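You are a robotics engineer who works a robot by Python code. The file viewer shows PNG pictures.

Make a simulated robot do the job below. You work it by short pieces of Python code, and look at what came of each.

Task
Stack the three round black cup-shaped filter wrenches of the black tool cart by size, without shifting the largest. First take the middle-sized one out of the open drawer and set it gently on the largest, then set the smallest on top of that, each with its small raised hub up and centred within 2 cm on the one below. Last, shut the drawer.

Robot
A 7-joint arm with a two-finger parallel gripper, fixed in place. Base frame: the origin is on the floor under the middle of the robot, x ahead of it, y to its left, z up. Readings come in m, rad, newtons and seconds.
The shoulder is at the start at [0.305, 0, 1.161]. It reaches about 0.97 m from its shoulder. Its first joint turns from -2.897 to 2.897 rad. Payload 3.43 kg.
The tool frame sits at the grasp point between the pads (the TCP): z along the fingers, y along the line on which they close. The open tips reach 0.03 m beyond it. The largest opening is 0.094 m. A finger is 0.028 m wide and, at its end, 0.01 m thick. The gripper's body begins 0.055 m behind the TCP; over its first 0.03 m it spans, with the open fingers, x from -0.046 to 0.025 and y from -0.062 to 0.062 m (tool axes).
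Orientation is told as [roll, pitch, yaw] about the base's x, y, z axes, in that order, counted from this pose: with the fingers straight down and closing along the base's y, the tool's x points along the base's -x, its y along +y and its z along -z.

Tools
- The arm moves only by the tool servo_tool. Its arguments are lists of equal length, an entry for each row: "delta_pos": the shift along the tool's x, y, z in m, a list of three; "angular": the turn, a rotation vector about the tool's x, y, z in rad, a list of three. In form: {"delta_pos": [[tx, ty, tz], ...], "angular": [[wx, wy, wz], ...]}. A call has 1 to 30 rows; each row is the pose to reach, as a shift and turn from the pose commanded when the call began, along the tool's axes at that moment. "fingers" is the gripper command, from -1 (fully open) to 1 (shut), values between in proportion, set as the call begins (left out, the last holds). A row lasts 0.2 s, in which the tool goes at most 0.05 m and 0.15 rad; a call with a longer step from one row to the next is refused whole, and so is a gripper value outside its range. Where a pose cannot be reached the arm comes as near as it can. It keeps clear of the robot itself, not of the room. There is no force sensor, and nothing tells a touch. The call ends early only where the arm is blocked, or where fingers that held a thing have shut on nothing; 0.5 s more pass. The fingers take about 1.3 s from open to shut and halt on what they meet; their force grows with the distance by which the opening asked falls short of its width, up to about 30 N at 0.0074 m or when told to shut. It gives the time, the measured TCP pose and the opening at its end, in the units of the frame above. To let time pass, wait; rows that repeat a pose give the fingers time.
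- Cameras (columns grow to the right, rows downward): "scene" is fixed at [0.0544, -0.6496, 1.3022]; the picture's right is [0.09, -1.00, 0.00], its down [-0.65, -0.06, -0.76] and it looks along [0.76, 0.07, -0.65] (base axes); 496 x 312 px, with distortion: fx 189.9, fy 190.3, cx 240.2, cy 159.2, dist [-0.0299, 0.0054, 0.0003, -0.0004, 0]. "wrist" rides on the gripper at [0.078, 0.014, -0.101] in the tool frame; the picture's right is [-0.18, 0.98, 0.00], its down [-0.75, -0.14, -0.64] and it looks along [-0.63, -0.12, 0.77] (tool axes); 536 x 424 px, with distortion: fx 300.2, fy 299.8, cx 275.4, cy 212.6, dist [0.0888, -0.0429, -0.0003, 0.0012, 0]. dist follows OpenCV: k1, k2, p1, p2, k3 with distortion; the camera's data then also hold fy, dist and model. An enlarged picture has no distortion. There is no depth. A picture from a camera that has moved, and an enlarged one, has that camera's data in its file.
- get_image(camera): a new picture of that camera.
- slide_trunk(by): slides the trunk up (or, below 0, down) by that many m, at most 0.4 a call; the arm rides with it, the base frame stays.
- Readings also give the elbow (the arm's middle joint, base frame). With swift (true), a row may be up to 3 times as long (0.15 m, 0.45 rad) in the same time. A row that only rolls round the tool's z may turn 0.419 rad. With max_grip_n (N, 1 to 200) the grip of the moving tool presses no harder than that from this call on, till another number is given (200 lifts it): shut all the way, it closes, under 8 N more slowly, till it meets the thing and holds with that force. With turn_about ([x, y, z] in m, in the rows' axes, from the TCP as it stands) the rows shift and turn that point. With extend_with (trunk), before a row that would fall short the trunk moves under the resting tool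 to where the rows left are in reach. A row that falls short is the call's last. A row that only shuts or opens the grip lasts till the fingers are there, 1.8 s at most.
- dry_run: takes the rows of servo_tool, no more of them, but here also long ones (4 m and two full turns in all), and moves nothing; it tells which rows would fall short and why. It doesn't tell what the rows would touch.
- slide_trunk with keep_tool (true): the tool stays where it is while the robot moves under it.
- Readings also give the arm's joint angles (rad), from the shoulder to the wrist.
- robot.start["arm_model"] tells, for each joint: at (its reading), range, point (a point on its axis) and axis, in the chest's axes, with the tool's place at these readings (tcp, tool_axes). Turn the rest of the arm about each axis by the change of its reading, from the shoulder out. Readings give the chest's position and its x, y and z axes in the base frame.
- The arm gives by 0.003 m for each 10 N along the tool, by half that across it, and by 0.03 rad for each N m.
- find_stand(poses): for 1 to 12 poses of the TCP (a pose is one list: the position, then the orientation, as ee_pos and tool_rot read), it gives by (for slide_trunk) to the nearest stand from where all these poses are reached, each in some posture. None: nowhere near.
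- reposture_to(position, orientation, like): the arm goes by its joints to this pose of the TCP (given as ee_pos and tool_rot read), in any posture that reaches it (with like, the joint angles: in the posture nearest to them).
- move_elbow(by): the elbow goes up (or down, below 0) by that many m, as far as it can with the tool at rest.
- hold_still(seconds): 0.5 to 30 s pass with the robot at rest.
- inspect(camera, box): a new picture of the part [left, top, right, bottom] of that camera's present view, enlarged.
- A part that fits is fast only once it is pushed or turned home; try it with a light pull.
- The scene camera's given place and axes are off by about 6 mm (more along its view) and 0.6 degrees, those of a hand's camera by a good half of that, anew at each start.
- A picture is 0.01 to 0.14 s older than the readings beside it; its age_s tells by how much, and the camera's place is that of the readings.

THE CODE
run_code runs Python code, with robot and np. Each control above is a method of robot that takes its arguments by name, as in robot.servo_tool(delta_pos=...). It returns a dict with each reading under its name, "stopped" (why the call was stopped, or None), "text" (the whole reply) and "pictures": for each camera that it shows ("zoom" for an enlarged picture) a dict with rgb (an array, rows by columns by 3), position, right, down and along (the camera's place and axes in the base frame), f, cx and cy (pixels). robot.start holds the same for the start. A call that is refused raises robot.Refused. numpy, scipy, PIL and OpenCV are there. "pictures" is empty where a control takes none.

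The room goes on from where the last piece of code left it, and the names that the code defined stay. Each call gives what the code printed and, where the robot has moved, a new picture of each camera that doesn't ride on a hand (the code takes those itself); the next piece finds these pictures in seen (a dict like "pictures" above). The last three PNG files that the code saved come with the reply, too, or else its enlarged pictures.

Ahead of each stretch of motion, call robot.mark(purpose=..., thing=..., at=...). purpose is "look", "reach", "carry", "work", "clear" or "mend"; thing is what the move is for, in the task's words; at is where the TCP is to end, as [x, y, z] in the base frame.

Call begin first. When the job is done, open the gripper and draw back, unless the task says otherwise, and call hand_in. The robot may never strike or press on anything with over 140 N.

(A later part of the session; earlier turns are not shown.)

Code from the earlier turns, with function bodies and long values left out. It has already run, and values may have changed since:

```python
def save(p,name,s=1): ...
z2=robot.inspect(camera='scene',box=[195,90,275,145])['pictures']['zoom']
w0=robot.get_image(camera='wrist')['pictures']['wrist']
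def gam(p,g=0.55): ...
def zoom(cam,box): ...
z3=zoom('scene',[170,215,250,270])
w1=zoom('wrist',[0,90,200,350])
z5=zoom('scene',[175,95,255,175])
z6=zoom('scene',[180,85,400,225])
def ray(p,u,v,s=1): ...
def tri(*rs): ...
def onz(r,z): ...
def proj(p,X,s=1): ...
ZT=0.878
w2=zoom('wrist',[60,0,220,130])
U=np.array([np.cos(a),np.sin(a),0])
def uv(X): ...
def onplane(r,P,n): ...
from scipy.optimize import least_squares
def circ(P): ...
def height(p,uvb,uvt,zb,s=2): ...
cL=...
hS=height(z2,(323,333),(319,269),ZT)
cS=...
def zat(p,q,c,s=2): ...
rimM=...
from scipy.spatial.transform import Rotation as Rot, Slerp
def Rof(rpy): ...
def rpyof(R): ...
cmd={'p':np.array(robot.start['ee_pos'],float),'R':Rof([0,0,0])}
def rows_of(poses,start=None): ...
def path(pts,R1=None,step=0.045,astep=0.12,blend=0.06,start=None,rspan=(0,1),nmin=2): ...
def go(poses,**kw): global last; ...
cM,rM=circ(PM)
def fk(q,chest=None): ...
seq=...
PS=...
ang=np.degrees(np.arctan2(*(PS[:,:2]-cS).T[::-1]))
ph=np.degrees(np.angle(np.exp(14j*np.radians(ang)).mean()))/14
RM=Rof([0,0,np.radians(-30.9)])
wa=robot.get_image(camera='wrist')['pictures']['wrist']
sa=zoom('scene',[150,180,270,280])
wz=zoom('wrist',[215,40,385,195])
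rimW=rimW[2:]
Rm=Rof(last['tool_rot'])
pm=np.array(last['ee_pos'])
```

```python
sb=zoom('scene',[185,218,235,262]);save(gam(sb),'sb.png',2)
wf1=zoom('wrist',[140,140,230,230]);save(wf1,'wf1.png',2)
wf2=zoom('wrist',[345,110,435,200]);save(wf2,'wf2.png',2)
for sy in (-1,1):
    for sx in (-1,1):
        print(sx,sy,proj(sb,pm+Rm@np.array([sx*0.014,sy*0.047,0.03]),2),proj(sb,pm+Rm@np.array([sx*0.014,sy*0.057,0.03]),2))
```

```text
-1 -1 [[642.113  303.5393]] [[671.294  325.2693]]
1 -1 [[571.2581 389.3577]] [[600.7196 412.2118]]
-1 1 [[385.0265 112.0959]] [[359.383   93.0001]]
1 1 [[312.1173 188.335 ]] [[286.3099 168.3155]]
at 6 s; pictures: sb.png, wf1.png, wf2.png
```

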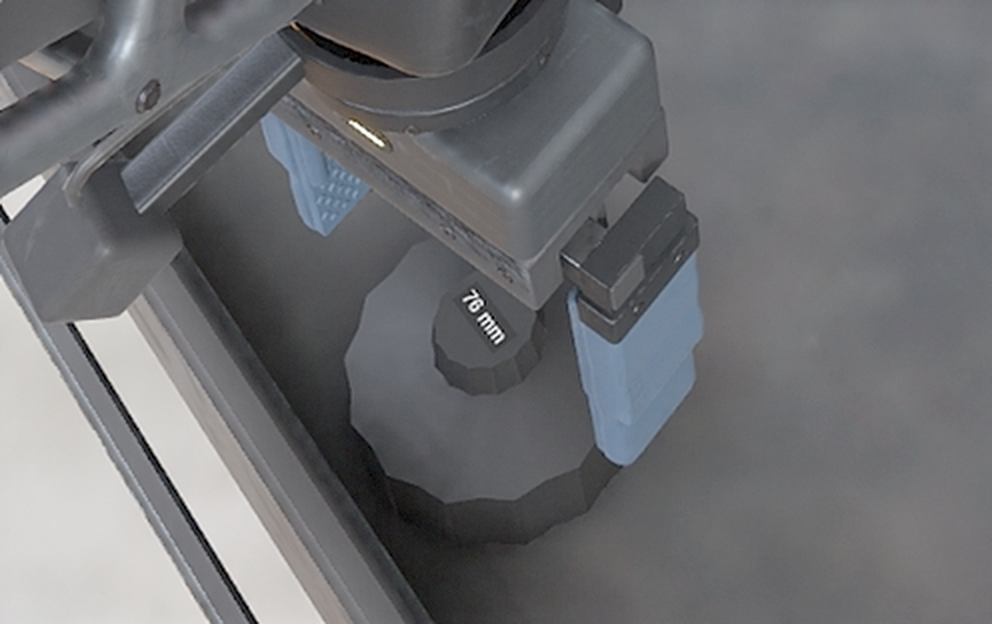

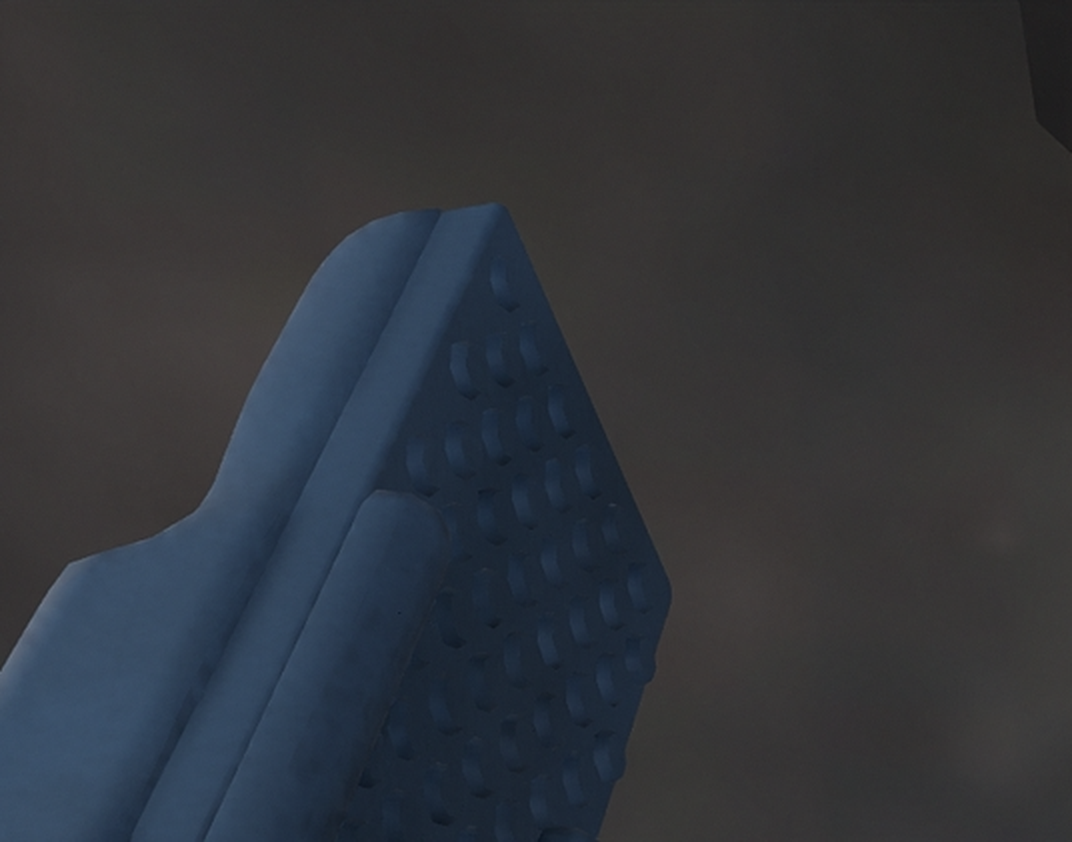

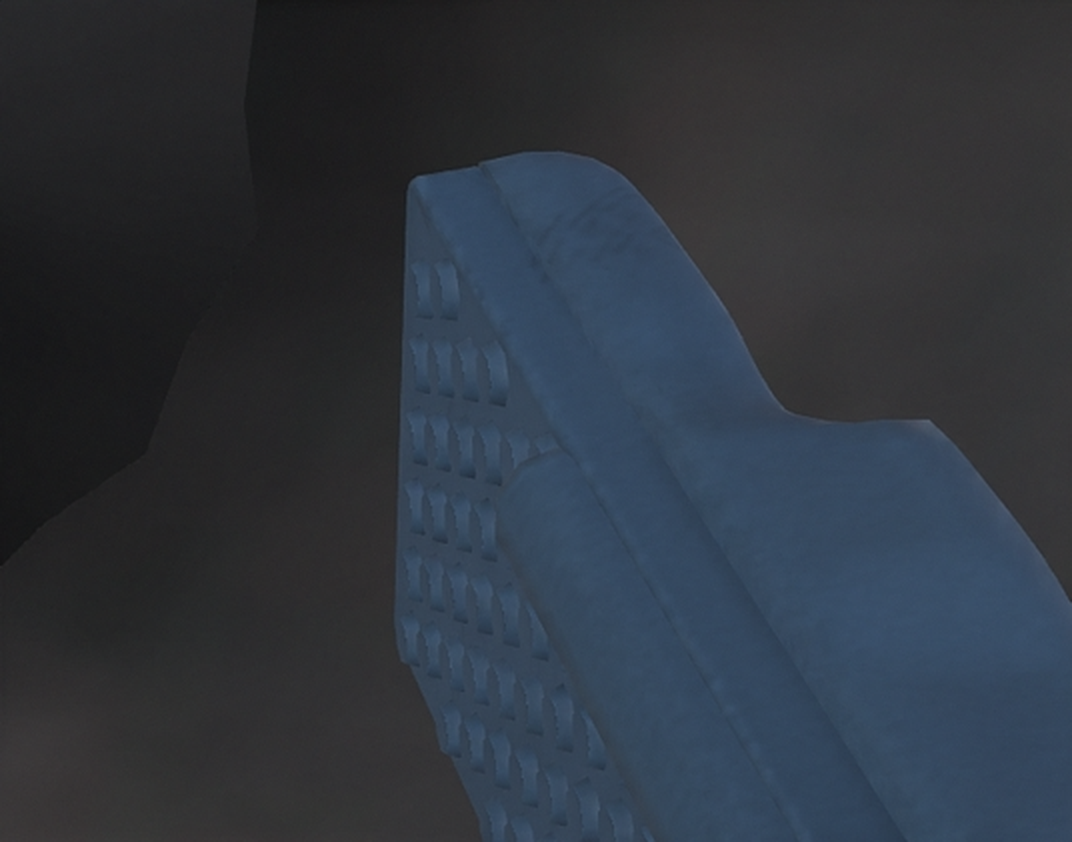

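```python
Rs0=Rof(robot.start['tool_rot'])
for p in (w0,w1,w2): p['Rt']=Rs0
for p in (wa,wz,wf1,wf2): p['Rt']=Rm
def corr(p,x=None):
    x=XC if x is None else x
    q=dict(p)
    if 'Rt' in p:
        dR=Rot.from_rotvec(p['Rt']@x[9:12]).as_matrix();q['position']=np.array(p['position'])+p['Rt']@x[6:9]
    else:
        dR=Rot.from_rotvec(x[3:6]).as_matrix();q['position']=np.array(p['position'])+x[0:3]
    for k in ('right','down','along'): q[k]=dR@np.array(p[k])
    return q
def perp(r,X):
    o,d=r; return np.cross(X-o,d)
pairs=[[(w1,(108,783)),(z2,(778,24))],[(w1,(211,467)),(z2,(173,240))],[(w1,(120,367)),(z2,(146,313))]]+[[(w1,a_),(z5,b_)] for a_,b_ in [((233,176),(296,291)),((294,120),(313,377)),((345,73),(330,455)),((388,33),(345,528))]]
rimWZ=[(468,113),(647,124),(791,215),(866,357),(862,508),(799,642),(688,734),(553,777),(415,770),(293,713),(201,609),(165,467),(196,316),(304,184)]
known=[(wf1,(502,202),(1,-1),0.0003),(wf1,(673,592),(-1,-1),0.0003),(wf2,(409,178),(1,1),0.0003),(wf2,(395,640),(-1,1),0.0006),(sb,(326,237),(1,1),0.001)]
pm1,Rm1=pm.copy(),Rm.copy()
def rimres(p,pts,c,z,r,ph,sig):
    out=[]
    for q in pts:
        rr=ray(p,*q,2);X=onz(rr,z);an=np.arctan2(X[1]-c[1],X[0]-c[0]);k=np.round((an-ph)/(2*np.pi/14));an=ph+k*2*np.pi/14
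        out+=list(perp(rr,np.array([c[0]+r*np.cos(an),c[1]+r*np.sin(an),z]))/sig)
    return out
def res(x):
    r=list(x[0:3]/0.005)+list(x[3:6]/0.008)+list(x[6:9]/0.003)+list(x[9:12]/0.005)
    for pr in pairs:
        rs=[ray(corr(p,x),*q,2) for p,q in pr];X,_=tri(*rs)
        for rr in rs:r+=list(perp(rr,X)/0.001)
    for p,q,(sx,sy),sg in known:
        r+=list(perp(ray(corr(p,x),*q,2),pm1+Rm1@np.array([sx*x[17],sy*x[18],0.03]))/sg)
    for q,sx in (((625,466),1),((696,380),-1)):
        r+=list(perp(ray(corr(sb,x),*q,2),pm1+Rm1@np.array([sx*0.014,-0.056,0.028]))/0.0015)
    r+=[(x[17]-0.0135)/0.001,(x[18]-0.0473)/0.0004,(x[15]-0.042)/0.0005]
    r+=rimres(corr(wz,x),rimWZ,x[12:14],x[14],x[15],x[16],0.0004)+rimres(corr(z3,x),rimM,x[12:14],x[14],x[15],x[16],0.001)
    Cs=[onz(ray(corr(z6,x),*q,2),ZT) for q in [(47,146),(357,38),(913,263),(608,567)]]
    r+=list((Cs[0]+Cs[2]-Cs[1]-Cs[3])[:2]/0.006)
    return np.array(r)
x0=np.r_[0.007,0,0,0,-0.008,0,np.zeros(6),0.407,-0.494,0.566,0.042,np.radians(-5.3),0.0135,0.0473]
s=least_squares(res,x0,x_scale=0.001);XC=s.x;print(s.cost,XC);print(np.sqrt(np.diag(np.linalg.inv(s.jac.T@s.jac))))
for pr in pairs: print(tri(*[ray(corr(p),*q,2) for p,q in pr]))
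```

```text
19.866987146238802 [ 0.0109  0.0054 -0.0039  0.0034 -0.0056  0.0009  0.0044 -0.0012 -0.002
  0.0055 -0.0036 -0.0067  0.4021 -0.4916  0.5746  0.0412 -0.0986  0.0138
  0.0477]
[0.0024 0.003  0.0033 0.0036 0.0034 0.0035 0.0008 0.0007 0.001  0.0034
 0.0037 0.0031 0.0006 0.0005 0.0013 0.0003 0.0035 0.0002 0.0003]
(array([ 1.1459, -0.6565,  0.8886]), [0.0005602566283173593, 0.000560256628317342])
(array([ 0.8851, -0.4054,  0.8887]), [0.0009299948091810756, 0.0009299948091809584])
(array([ 0.8226, -0.4088,  0.8879]), [0.0010682041559856624, 0.001068204155985639])
(array([ 0.7677, -0.3465,  0.8388]), [0.001573303140581146, 0.0015733031405811041])
(array([ 0.7679, -0.3466,  0.7789]), [0.0005749306233751081, 0.0005749306233753292])
(array([ 0.7684, -0.3471,  0.7185]), [0.00030825513331352733, 0.0003082551333132561])
(array([ 0.7686, -0.3474,  0.6576]), [0.00022364194091298, 0.0002236419409128652])
at 6 s; pictures: none, as the robot has not moved
```

```python
rimL=[(388,387),(399,420),(441,446),(562,455),(618,439),(655,412),(666,380),(401,353)]
rimS=[(215,234),(222,251),(245,265),(319,269),(358,261),(384,246),(395,228)]
def res2(x,parts=False):
    G={}
    G['prior']=list(x[0:3]/0.005)+list(x[3:6]/0.008)+list(x[6:9]/0.003)+list(x[9:12]/0.005)
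    r=[]
    for i,pr in enumerate(pairs):
        rs=[ray(corr(p,x),*q,2) for p,q in pr];X,_=tri(*rs)
        for rr in rs:r+=list(perp(rr,X)/0.0012)
        if i<3:r.append((X[2]-x[19])/0.001)
    G['pairs']=r;r=[]
    for p,q,(sx,sy),sg in known:
        r+=list(perp(ray(corr(p,x),*q,2),pm1+Rm1@np.array([sx*x[17],sy*x[18],x[20]]))/sg)
    for q,sx in (((625,466),1),((696,380),-1)):
        r+=list(perp(ray(corr(sb,x),*q,2),pm1+Rm1@np.array([sx*0.014,-0.056,0.028]))/0.0015)
    G['fing']=r
    G['p2']=[(x[17]-0.0135)/0.001,(x[18]-0.0473)/0.0005,(x[20]-0.03)/0.0007]
    G['Mw']=rimres(corr(wz,x),rimWZ,x[12:14],x[14],x[15],x[16],0.0004)
    G['Ms']=rimres(corr(z3,x),rimM,x[12:14],x[14],x[15],x[16],0.001)
    G['L']=rimres(corr(z2,x),rimL,x[21:23],x[19]+0.0275,x[15]+0.0085,x[16]+x[25],0.001)
    G['S']=rimres(corr(z2,x),rimS,x[23:25],x[19]+0.0275,x[15]-0.0055,x[16]+x[26],0.001)
    Cs=[onz(ray(corr(z6,x),*q,2),ZT) for q in [(47,146),(357,38),(913,263),(608,567)]]
    G['rect']=list((Cs[0]+Cs[2]-Cs[1]-Cs[3])[:2]/0.006)
    return G if parts else np.concatenate(list(G.values()))
x0=np.r_[XC[:19],0.888,0.03,cL,cS,0,0]
s=least_squares(res2,x0,x_scale=0.001);XC=s.x;print(s.cost,XC);print(np.sqrt(np.diag(np.linalg.inv(s.jac.T@s.jac))))
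print({k:round(float(np.sum(np.square(v))),1) for k,v in res2(XC,True).items()})
cM=XC[12:14].copy();zrim=XC[14]
print('hub',zat(corr(wz),(525,568),cM))
for qt,qb in (((304,184),(314,117)),((196,316),(217,236)),((791,215),(750,145))):
    T=onz(ray(corr(wz),*qt,2),zrim);print(T,zat(corr(wz),qb,T[:2]))
```

```text
19.745671401424993 [ 0.0116  0.0053 -0.0051  0.0049 -0.0054  0.0003  0.0041 -0.0014 -0.002
  0.0049 -0.0026 -0.0066  0.4015 -0.4913  0.5761  0.0408 -0.099   0.0137
  0.0476  0.8877  0.0298  0.7294 -0.5715  0.8415 -0.4716  0.0029  0.0112]
[0.0023 0.003  0.0034 0.0035 0.0032 0.0036 0.0009 0.0006 0.0012 0.0033
 0.0037 0.0027 0.0006 0.0005 0.0015 0.0002 0.0034 0.0002 0.0004 0.0022
 0.0007 0.0026 0.0014 0.0027 0.0016 0.0125 0.0214]
{'prior': 13.8, 'pairs': 8.0, 'fing': 3.0, 'p2': 0.5, 'Mw': 2.7, 'Ms': 4.8, 'L': 4.5, 'S': 1.8, 'rect': 0.2}
hub [ 0.4015 -0.4913  0.5955]
[ 0.3609 -0.4871  0.5761] [ 0.3608 -0.4872  0.5503]
[ 0.3632 -0.5052  0.5761] [ 0.363  -0.5053  0.5492]
[ 0.3963 -0.4508  0.5761] [ 0.3963 -0.451   0.5495]
at 6 s; pictures: none, as the robot has not moved
```

```python
def wrist(box=None):
    r=robot.get_image(camera='wrist') if box is None else robot.inspect(camera='wrist',box=box)
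    p=r['pictures']['wrist' if box is None else 'zoom'];p['Rt']=Rof(last['tool_rot']);p['pt']=np.array(last['ee_pos']);return p
g=cM+np.array([-0.0003,0.001])
robot.mark(purpose='reach',thing='middle-sized filter wrench',at=[*map(float,g),0.586])
go(path([[*g,0.625],[*g,0.586]],step=0.016,blend=0.015))
wb=wrist();save(gam(wb),'wb.png',2)
```

```text
time: 7.7
ee_pos: [0.3995, -0.4895, 0.5854]
tool_rot: [0.0, 0.005, -0.534]
gripper_width: 0.094
joint angles: [2.053, 1.271, -2.222, 1.461, 1.278, -0.922, 0.145]
elbow: [0.1596, -0.3485, 1.0177]
joints allow a turn about the tool's z of: [0.524, -3.142]
trunk travel left (down, up): [-0.276, 0.214]
chest position: [0.3064, -0.001, 1.16]
chest axes: [[1.0, 0.0, -0.001], [0.0, 1.0, 0.0009], [0.001, -0.0009, 1.0]]
cmd [ 0.4012 -0.4903  0.586 ] [ 0.      0.     -0.5393] err [-0.0017  0.0008 -0.0006]
at 8 s; pictures: scene, wb.png
```

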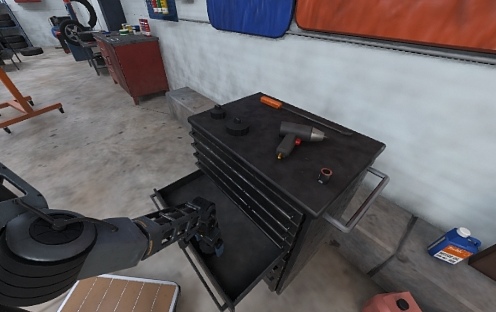

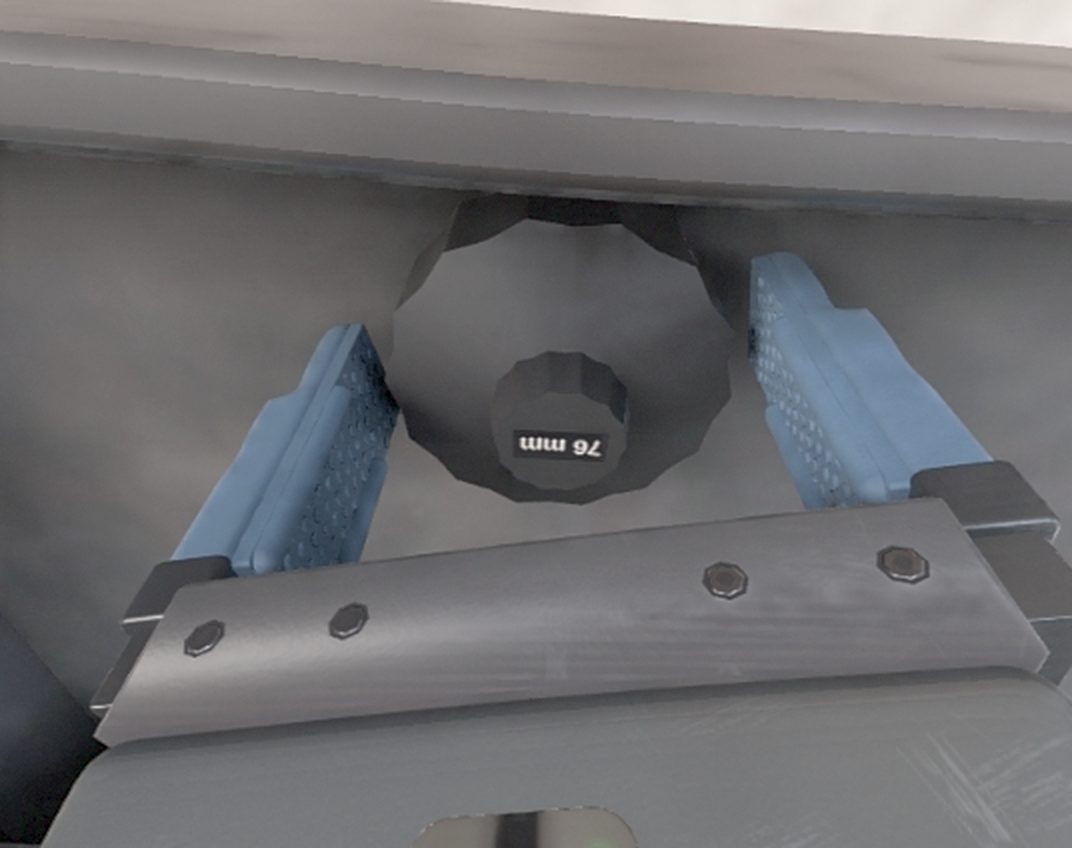

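```python
rimWB=[(526,218),(621,224),(696,266),(735,329),(731,396),(699,452),(646,488),(583,505),(518,501),(456,479),(409,437),(387,378),(397,310),(446,251)]
for q1,q2 in zip(rimWZ,rimWB): print(tri(ray(corr(wz),*q1,2),ray(corr(wb),*q2,2)))
def res3(x,parts=False):
    G=res2(x,True);G['Mb']=rimres(corr(wb,x),rimWB,x[12:14]+x[27:29],x[14]+x[29],x[15],x[16],0.0004)+list(x[27:30]/0.0005)
    return G if parts else np.concatenate(list(G.values()))
s=least_squares(res3,np.r_[XC[:27],0,0,0],x_scale=0.001);XC=s.x;print(s.cost,XC);print(np.sqrt(np.diag(np.linalg.inv(s.jac.T@s.jac))))
print({k:round(float(np.sum(np.square(v))),1) for k,v in res3(XC,True).items()})
```

```text
(array([ 0.369 , -0.4712,  0.5665]), [0.0003181043436523267, 0.0003181043436522784])
(array([ 0.3818, -0.457 ,  0.5689]), [0.0006338092800487065, 0.000633809280048503])
(array([ 0.3984, -0.4503,  0.5714]), [0.0006958474338118587, 0.0006958474338119565])
(array([ 0.4169, -0.452 ,  0.5717]), [0.0008905422411657023, 0.0008905422411655812])
(array([ 0.4315, -0.4617,  0.5734]), [0.0008185293483296085, 0.0008185293483294556])
(array([ 0.4419, -0.4771,  0.5739]), [0.0007775144743068692, 0.000777514474306764])
(array([ 0.4447, -0.4957,  0.5729]), [0.0007897846862925089, 0.0007897846862925672])
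(array([ 0.4388, -0.5134,  0.5728]), [0.0008223284027750456, 0.0008223284027750351])
(array([ 0.4268, -0.5275,  0.571 ]), [0.0007327809396041352, 0.000732780939604204])
(array([ 0.409 , -0.5338,  0.5716]), [0.00031239140640113364, 0.00031239140640129226])
(array([ 0.3908, -0.5327,  0.5704]), [0.00034812267096703874, 0.0003481226709668645])
(array([ 0.3752, -0.523 ,  0.569 ]), [0.0004764994028764523, 0.00047649940287652535])
(array([ 0.3656, -0.5087,  0.5654]), [0.00041193341825860913, 0.00041193341825847713])
(array([ 0.3632, -0.4895,  0.5653]), [0.00043361984515266904, 0.00043361984515262193])
30.667689990830603 [ 0.0128  0.0051 -0.0053  0.0045 -0.0042  0.002   0.0039 -0.0017 -0.0025
  0.0032 -0.     -0.0078  0.4017 -0.4912  0.5754  0.041  -0.0994  0.0138
  0.0477  0.8866  0.0298  0.7302 -0.5708  0.8419 -0.4708  0.0048  0.0127
  0.0005  0.0013 -0.0003]
[0.0022 0.003  0.0034 0.0034 0.0031 0.0035 0.0008 0.0006 0.0012 0.0028
 0.0031 0.0026 0.0006 0.0005 0.0013 0.0002 0.003  0.0002 0.0004 0.0022
 0.0007 0.0025 0.0014 0.0026 0.0016 0.0124 0.0212 0.0003 0.0002 0.0004]
{'prior': 14.9, 'pairs': 9.1, 'fing': 3.3, 'p2': 0.7, 'Mw': 2.5, 'Ms': 4.6, 'L': 4.7, 'S': 2.1, 'rect': 0.3, 'Mb': 19.2}
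at 8 s; pictures: none, as the robot has not moved
```

```python
go([(cmd['p'].copy(),cmd['R'].copy())],fingers=1)
wc=wrist();save(gam(wc),'wc.png',2)
cL=XC[21:23].copy();cS=XC[23:25].copy();ZT=XC[19]
pl=path([[*(cmd['p'][:2]+0.004*U[:2]),0.70],[0.52,-0.41,0.90],[0.60,-0.47,1.0],[*cL,1.0]],blend=0.07)
for p,R in pl: print(uv(p))
print(robot.dry_run(**rows_of(pl))['text'])
```

```text
time: 8.8
ee_pos: [0.3991, -0.4897, 0.5861]
tool_rot: [0.003, 0.002, -0.536]
gripper_width: 0.0832
joint angles: [2.053, 1.271, -2.218, 1.457, 1.279, -0.922, 0.141]
elbow: [0.1596, -0.3485, 1.0177]
joints allow a turn about the tool's z of: [0.524, -3.142]
trunk travel left (down, up): [-0.276, 0.214]
chest position: [0.3064, -0.0009, 1.16]
chest axes: [[1.0, 0.0, -0.0009], [0.0, 1.0, 0.0008], [0.0009, -0.0008, 1.0]]
cmd [ 0.4012 -0.4903  0.586 ] [ 0.      0.     -0.5393] err [-0.0021  0.0006  0.0001]
[-0.1967 -0.406   0.5949]
[-0.1957 -0.406   0.6215]
[-0.194  -0.4044  0.6657]
[-0.191  -0.3929  0.7083]
[-0.1871 -0.3724  0.7474]
[-0.1826 -0.3473  0.7836]
[-0.1782 -0.3219  0.8198]
[-0.1731 -0.2969  0.856 ]
[-0.1603 -0.2763  0.893 ]
[-0.1377 -0.2632  0.9286]
[-0.1075 -0.2575  0.9604]
[-0.0707 -0.2529  0.9846]
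[-0.0288 -0.2478  0.9977]
[ 0.0151 -0.2426  1.    ]
[ 0.0592 -0.2374  1.    ]
[ 0.0856 -0.2344  1.    ]
[ 0.0944 -0.2333  1.    ]
every row is in reach
at 9 s; pictures: scene, wc.png
```

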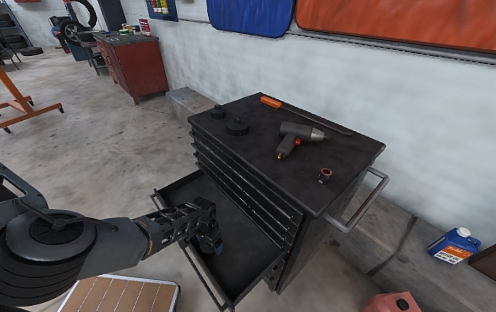

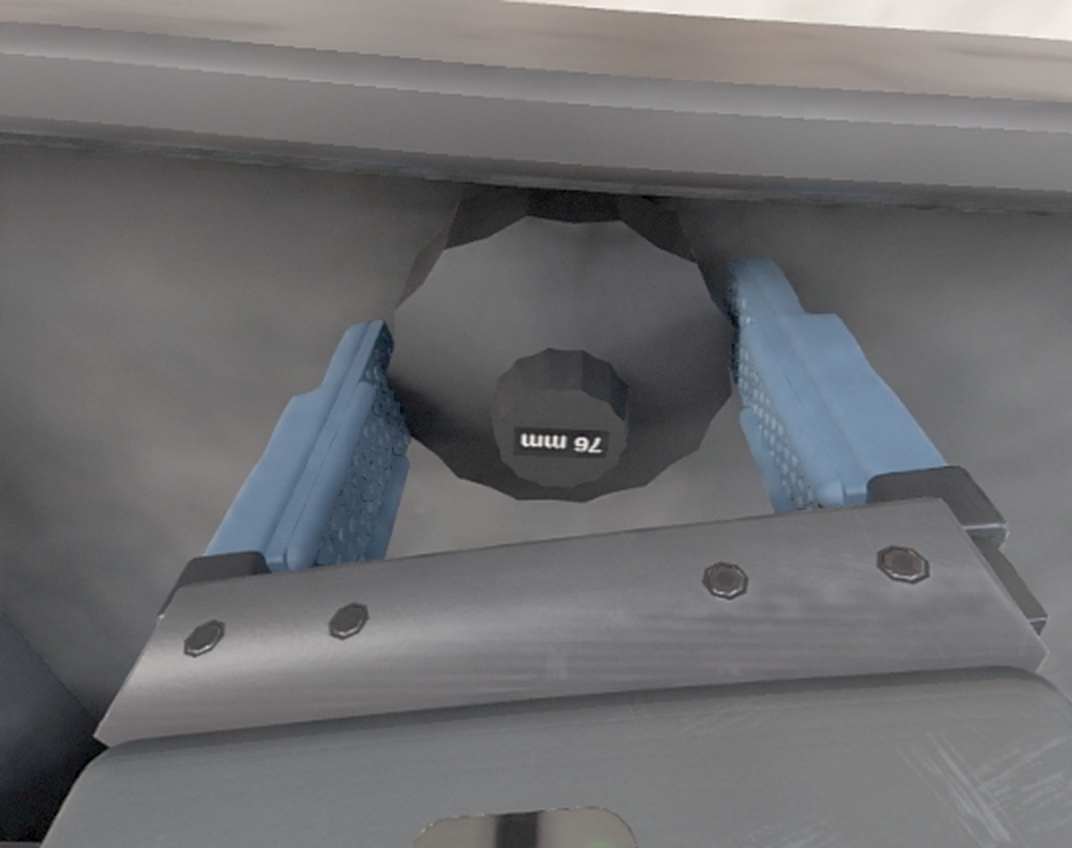

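```python
robot.mark(purpose='carry',thing='middle-sized filter wrench',at=[*map(float,cL),0.972])
pl=path([[*(cmd['p'][:2]+0.006*U[:2]),0.70],[0.52,-0.41,0.90],[0.60,-0.47,1.02],[*cL,1.01]],blend=0.07,step=0.04)
print(robot.dry_run(**rows_of(pl))['text'])
go(pl)
wd=wrist();save(gam(wd),'wd.png',2)
sd=zoom('scene',[195,70,280,145]);save(gam(sd),'sd.png',2)
```

```text
every row is in reach
time: 13.0
ee_pos: [0.7274, -0.572, 1.0114]
tool_rot: [0.004, 0.002, -0.536]
gripper_width: 0.0832
joint angles: [1.372, 1.74, -1.742, 0.942, 1.812, -1.536, 0.087]
elbow: [0.4189, -0.3837, 1.221]
joints allow a turn about the tool's z of: [2.967, -2.967]
trunk travel left (down, up): [-0.276, 0.214]
chest position: [0.3064, -0.0028, 1.1589]
chest axes: [[1.0, -0.0001, -0.0015], [0.0001, 1.0, 0.0011], [0.0015, -0.0011, 1.0]]
cmd [ 0.7302 -0.5708  1.01  ] [ 0.      0.     -0.5393] err [-0.0028 -0.0012  0.0014]
at 13 s; pictures: scene, wd.png, sd.png
```

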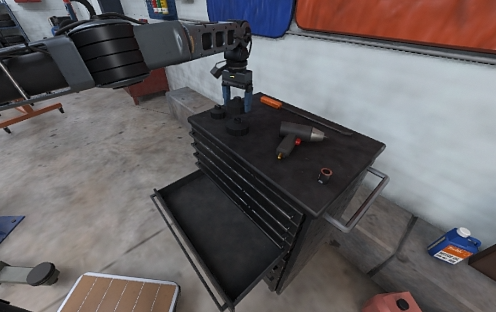

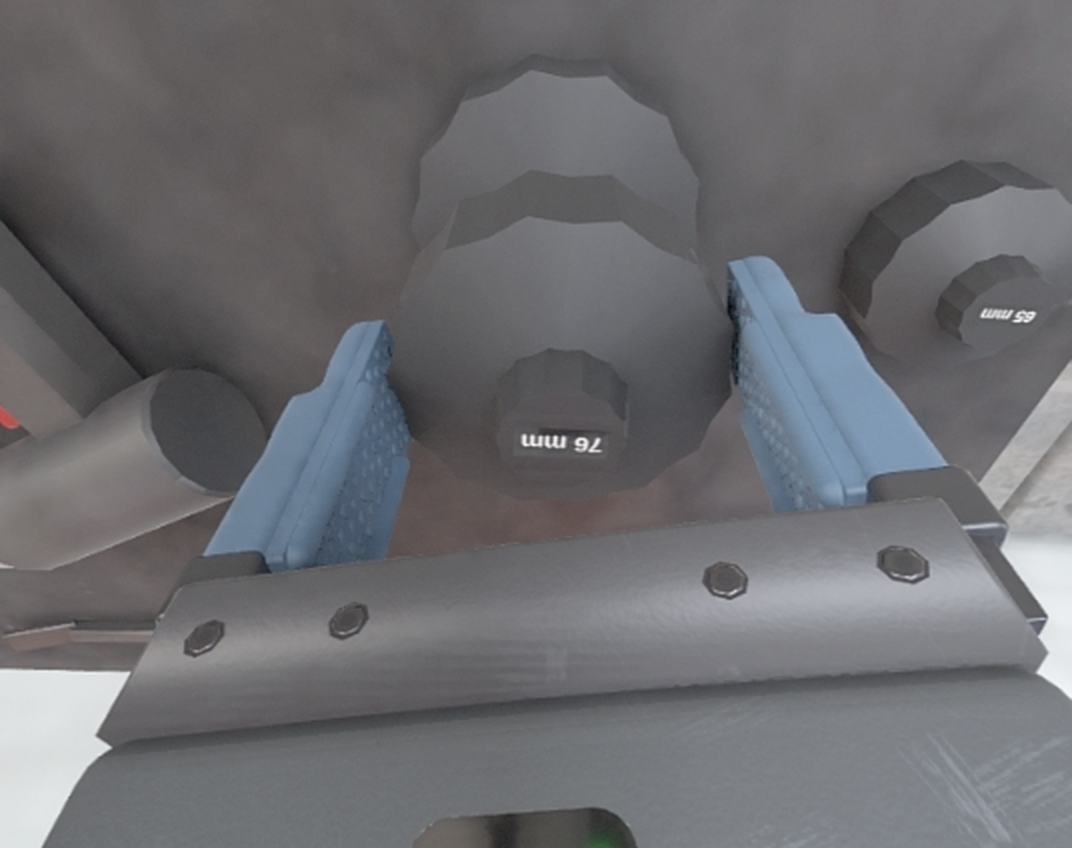

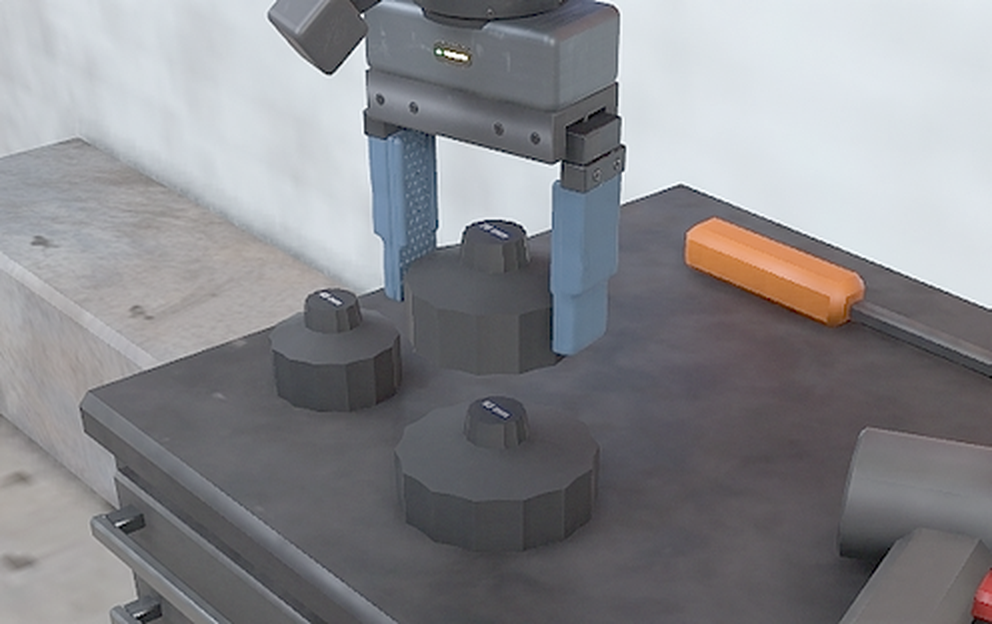

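```python
we=wrist([185,15,375,150]);save(gam(we),'we.png',2)
ws=wrist([410,70,536,200]);save(gam(ws),'ws.png',2)
se=zoom('scene',[205,92,265,140]);save(gam(se),'se.png',2)
```

```text
at 13 s; pictures: we.png, ws.png, se.png
```

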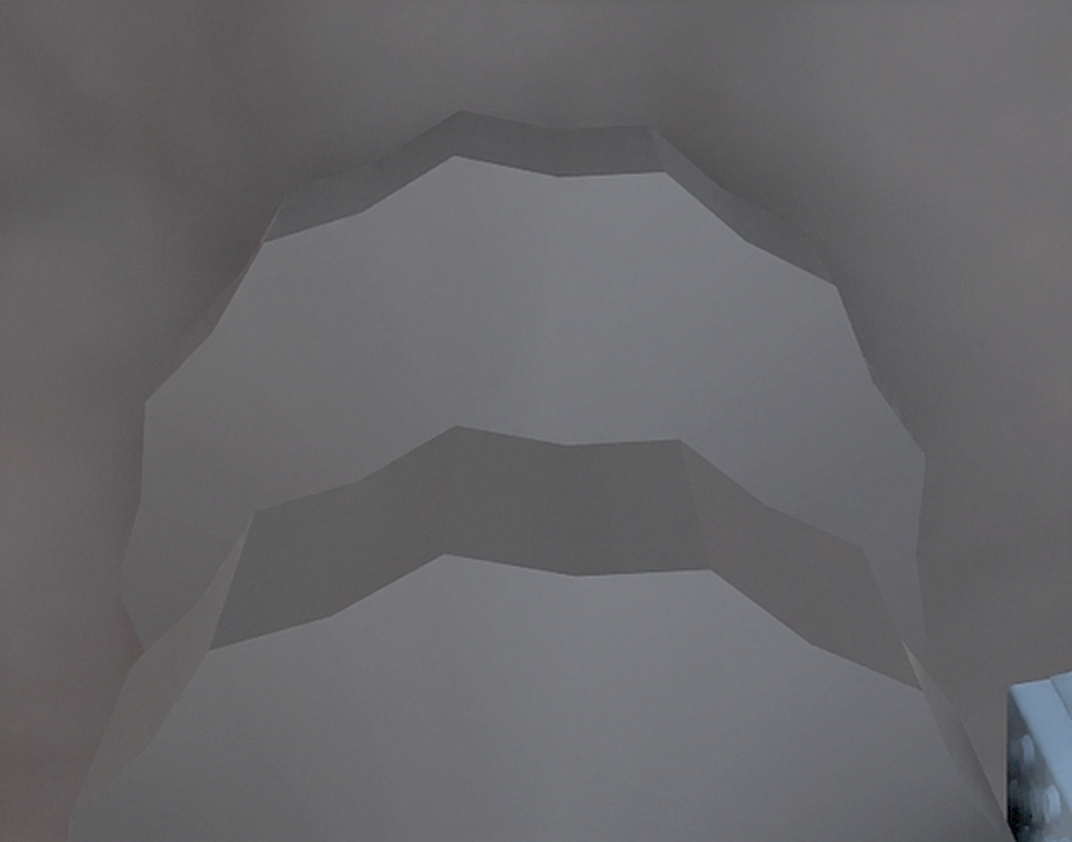

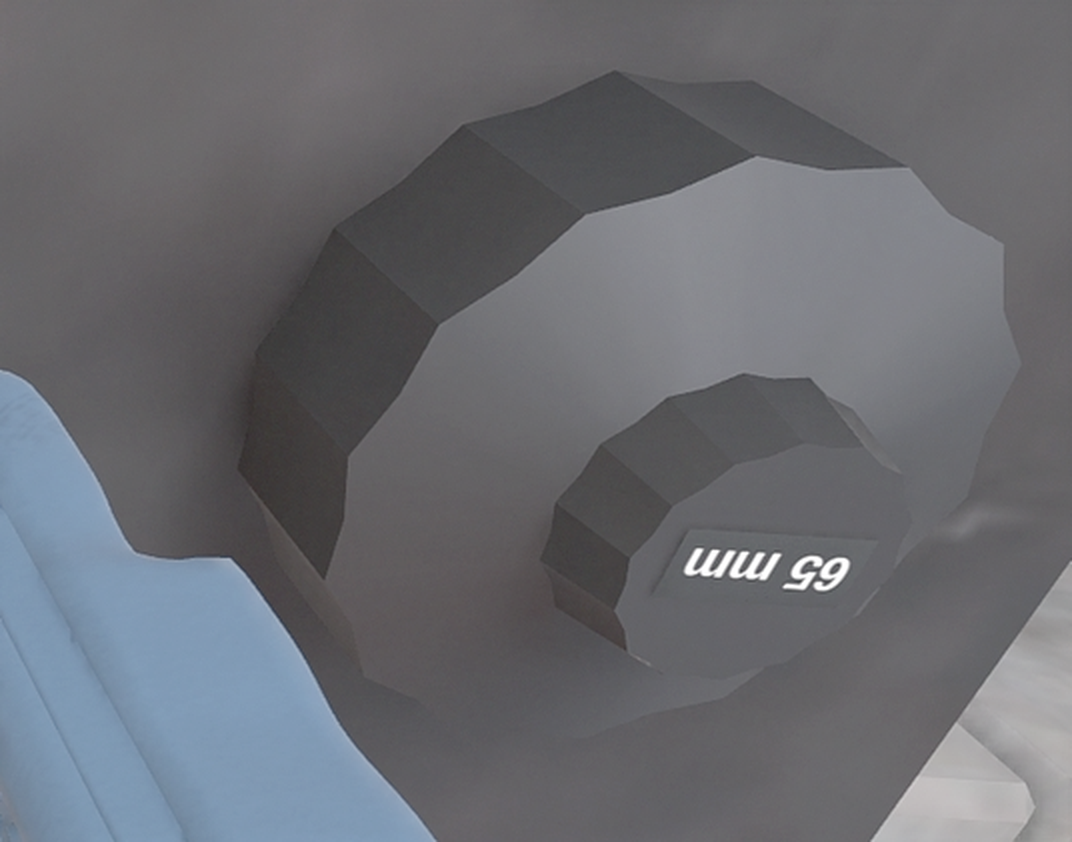

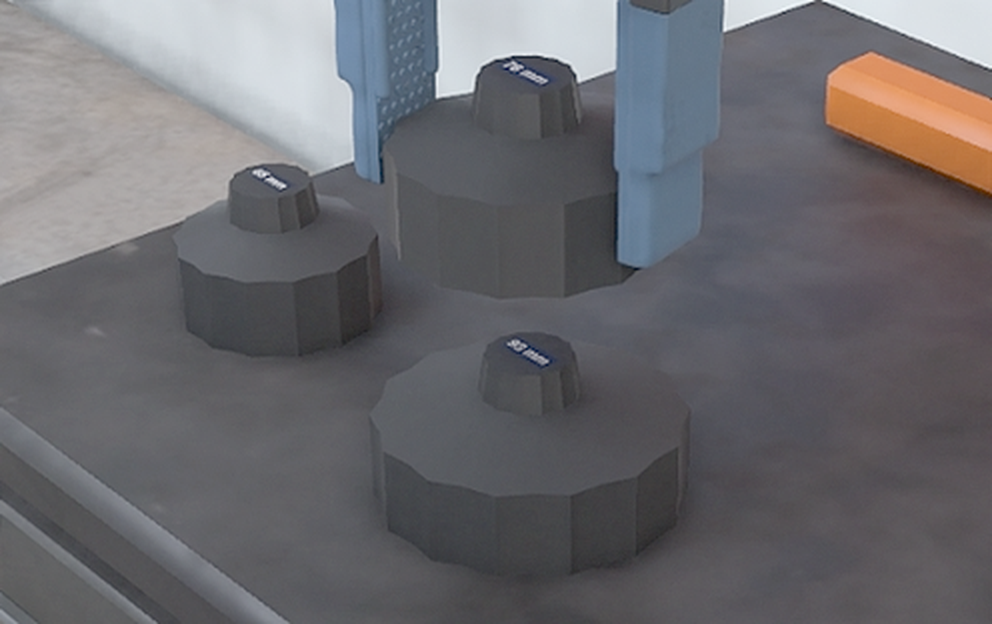

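```python
pm2,Rm2=np.array(last['ee_pos']),Rof(last['tool_rot'])
Lw=[(145,402),(265,241),(454,156),(666,172),(836,286),(925,456),(121,594)]
Lwb=[(461,110),(651,126)]
Mw=[(211,650),(444,554),(711,569),(921,690)];Mwb=[(254,511),(456,426),(680,440),(862,548)]
Mwd=[(735,327),(731,394),(699,450),(646,486),(583,502),(518,498),(456,477),(409,435)]
Sw=[(326,579),(348,457),(439,323),(585,213),(756,156),(907,167),(1003,243),(1021,364),(364,676)];Swb=[(238,468),(256,353),(335,229),(463,125),(616,71),(753,81)]
Ms=[(498,204),(564,204),(437,196),(397,176)];Msb=[(499,297),(564,296),(439,286)]
Ls=[(571,495),(636,478),(678,448),(691,412),(384,455),(371,419),(432,484),(497,497)];Lsb=[(571,573),(636,555),(677,522),(388,529)]
def res4(x,parts=False):
    G=res3(x,True); H=x[30];HT=x[35];zt=x[19];cl=x[21:23];cs=x[23:25];cm=x[31:33];zm=x[33];phm=x[34]
    rl,rm,rs=x[15]+0.0085,x[15],x[15]-0.0055;pl_,ps=x[16]+x[25],x[16]+x[26]
    W,Ws,Wd,S=corr(we,x),corr(ws,x),corr(wd,x),corr(se,x)
    G['L']=rimres(corr(z2,x),rimL,cl,zt+H,rl,pl_,0.001);G['S']=rimres(corr(z2,x),rimS,cs,zt+H,rs,ps,0.001)
    G['Lw']=rimres(W,Lw,cl,zt+H,rl,pl_,0.0004)+rimres(W,Lwb,cl,zt,rl,pl_,0.0004)
    G['Sw']=rimres(Ws,Sw,cs,zt+H,rs,ps,0.0004)+rimres(Ws,Swb,cs,zt,rs,ps,0.0004)
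    G['Mw2']=rimres(W,Mw,cm,zm+H,rm,phm,0.0004)+rimres(W,Mwb,cm,zm,rm,phm,0.0004)+rimres(Wd,Mwd,cm,zm+H,rm,phm,0.0007)
    G['Ms2']=rimres(S,Ms,cm,zm+H,rm,phm,0.0007)+rimres(S,Msb,cm,zm,rm,phm,0.0007)
    G['Ls2']=rimres(S,Ls,cl,zt+H,rl,pl_,0.0007)+rimres(S,Lsb,cl,zt,rl,pl_,0.0007)
    G['hub']=list(np.r_[perp(ray(S,527,72,2),np.r_[cm,zm+HT]),perp(ray(S,529,353,2),np.r_[cl,zt+HT]),perp(ray(S,271,180,2),np.r_[cs,zt+HT]),perp(ray(Ws,765,566,2),np.r_[cs,zt+HT])]/0.0006)
    G['f2']=list(np.r_[perp(ray(S,381,183,2),pm2+Rm2@np.array([x[17],0.0422,x[20]])),perp(ray(S,617,263,2),pm2+Rm2@np.array([x[17],-0.0422,x[20]]))]/0.001)
    return G if parts else np.concatenate(list(G.values()))
s=least_squares(res4,np.r_[XC[:30],0.0275,pm2[:2]+0.002*U[:2],pm2[2]-0.04,XC[16],0.048],x_scale=0.001);XC=s.x;print(s.cost,XC);print(np.sqrt(np.diag(np.linalg.inv(s.jac.T@s.jac))))
print({k:round(float(np.sum(np.square(v))),1) for k,v in res4(XC,True).items()})
cL=XC[21:23].copy();cS=XC[23:25].copy();ZT=XC[19];HT=XC[35];HW=XC[30]
print('L',cL,'S',cS,'ZT',ZT,'M',XC[31:34],'L-M',cL-XC[31:33],'gap to hub',XC[33]-ZT-HT,'M-tcp',XC[31:34]-pm2)
```

```text
48.66220321541058 [ 0.0124  0.006  -0.0073  0.0064 -0.0045 -0.004   0.004  -0.0013 -0.0026
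  0.0045  0.0001 -0.0063  0.4016 -0.4912  0.5756  0.0409 -0.101   0.0137
  0.0477  0.8853  0.0297  0.7295 -0.5732  0.842  -0.4741 -0.0028 -0.0039
  0.0005  0.0014 -0.0002  0.0274  0.7299 -0.5731  0.9722 -0.1009  0.0483]
[0.0013 0.0021 0.0014 0.002  0.0018 0.0023 0.0006 0.0004 0.001  0.0017
 0.0024 0.0018 0.0004 0.0003 0.001  0.0001 0.0025 0.0002 0.0003 0.001
 0.0007 0.0005 0.0003 0.0007 0.0005 0.0038 0.0045 0.0003 0.0002 0.0004
 0.0002 0.0004 0.0003 0.001  0.0039 0.0004]
{'prior': 16.0, 'pairs': 15.0, 'fing': 3.7, 'p2': 0.9, 'Mw': 2.5, 'Ms': 2.4, 'L': 4.9, 'S': 2.4, 'rect': 0.2, 'Mb': 20.1, 'Lw': 8.4, 'Sw': 2.7, 'Mw2': 2.2, 'Ms2': 2.9, 'Ls2': 9.1, 'hub': 2.3, 'f2': 1.7}
L [ 0.7295 -0.5732] S [ 0.842  -0.4741] ZT 0.8853331481779602 M [ 0.7299 -0.5731  0.9722] L-M [-0.0005 -0.    ] gap to hub 0.03862139329699493 M-tcp [ 0.0025 -0.0011 -0.0392]
at 13 s; pictures: none, as the robot has not moved
```

```python
xy=cmd['p'][:2]+np.array([-0.0007,0])
go([(np.r_[xy,z],RM) for z in (1.005,0.996,0.987,0.980,0.976,0.9735,0.9715,0.970)])
wg=wrist([185,15,375,150]);save(gam(wg),'wg.png',2)
sg=zoom('scene',[205,92,265,140]);save(gam(sg),'sg.png',2)
```

```text
time: 14.7
ee_pos: [0.7288, -0.5711, 0.972]
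tool_rot: [0.001, 0.0, -0.536]
gripper_width: 0.0832
joint angles: [1.377, 1.686, -1.749, 0.963, 1.768, -1.492, 0.103]
elbow: [0.4222, -0.3837, 1.2012]
joints allow a turn about the tool's z of: [2.967, -2.967]
trunk travel left (down, up): [-0.276, 0.214]
chest position: [0.3063, -0.0026, 1.159]
chest axes: [[1.0, 0.0, -0.0013], [0.0, 1.0, 0.001], [0.0013, -0.001, 1.0]]
cmd [ 0.7295 -0.5708  0.97  ] [ 0.      0.     -0.5393] err [-0.0007 -0.0003  0.002 ]
at 15 s; pictures: scene, wg.png, sg.png
```

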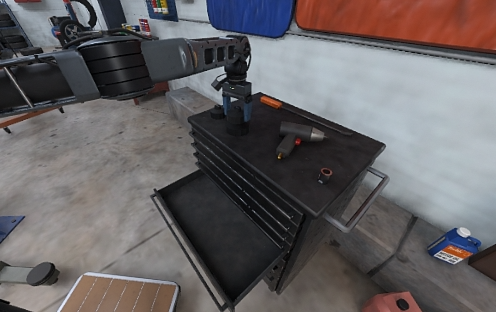

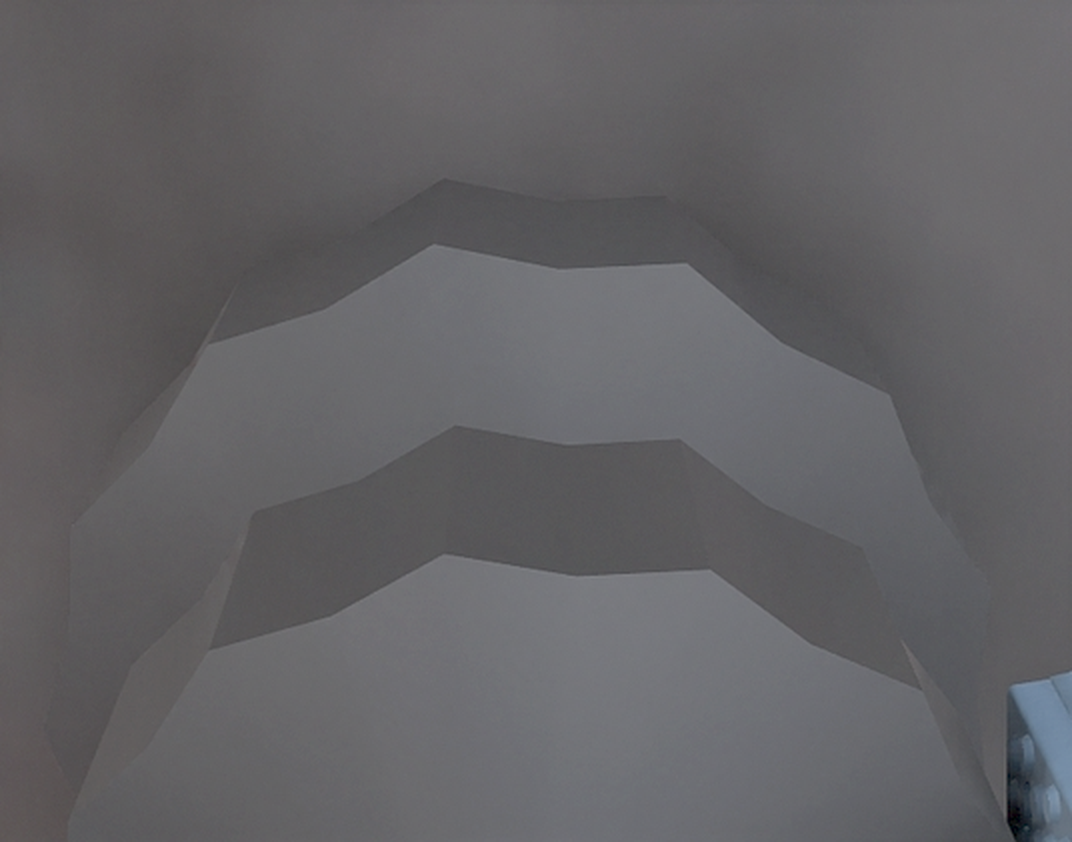

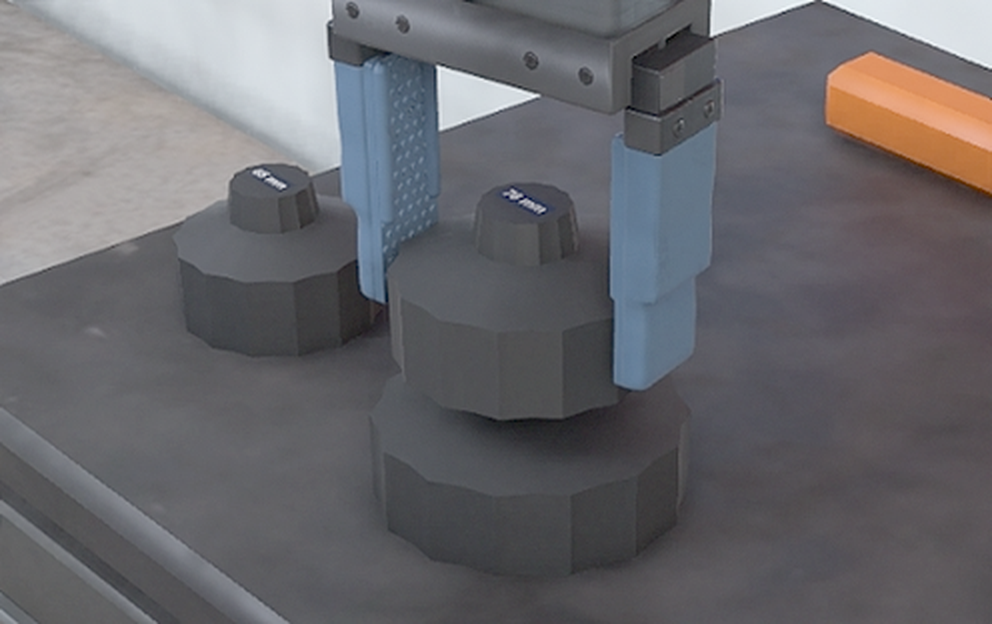

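```python
go([(np.r_[xy,z],RM) for z in (0.9685,0.967)])
wh=wrist([185,15,375,150]);save(gam(wh),'wh.png',2)
sh=zoom('scene',[205,92,265,140]);save(gam(sh),'sh.png',2)
```

```text
time: 15.3
ee_pos: [0.7288, -0.5711, 0.9719]
tool_rot: [0.001, 0.0, -0.536]
gripper_width: 0.0832
joint angles: [1.377, 1.684, -1.747, 0.962, 1.766, -1.492, 0.103]
elbow: [0.4222, -0.3837, 1.2012]
joints allow a turn about the tool's z of: [2.967, -2.967]
trunk travel left (down, up): [-0.276, 0.214]
chest position: [0.3061, -0.0024, 1.1592]
chest axes: [[1.0, 0.0, -0.0012], [0.0, 1.0, 0.0008], [0.0012, -0.0008, 1.0]]
cmd [ 0.7295 -0.5708  0.967 ] [ 0.      0.     -0.5393] err [-0.0007 -0.0003  0.0049]
at 15 s; pictures: scene, wh.png, sh.png
```

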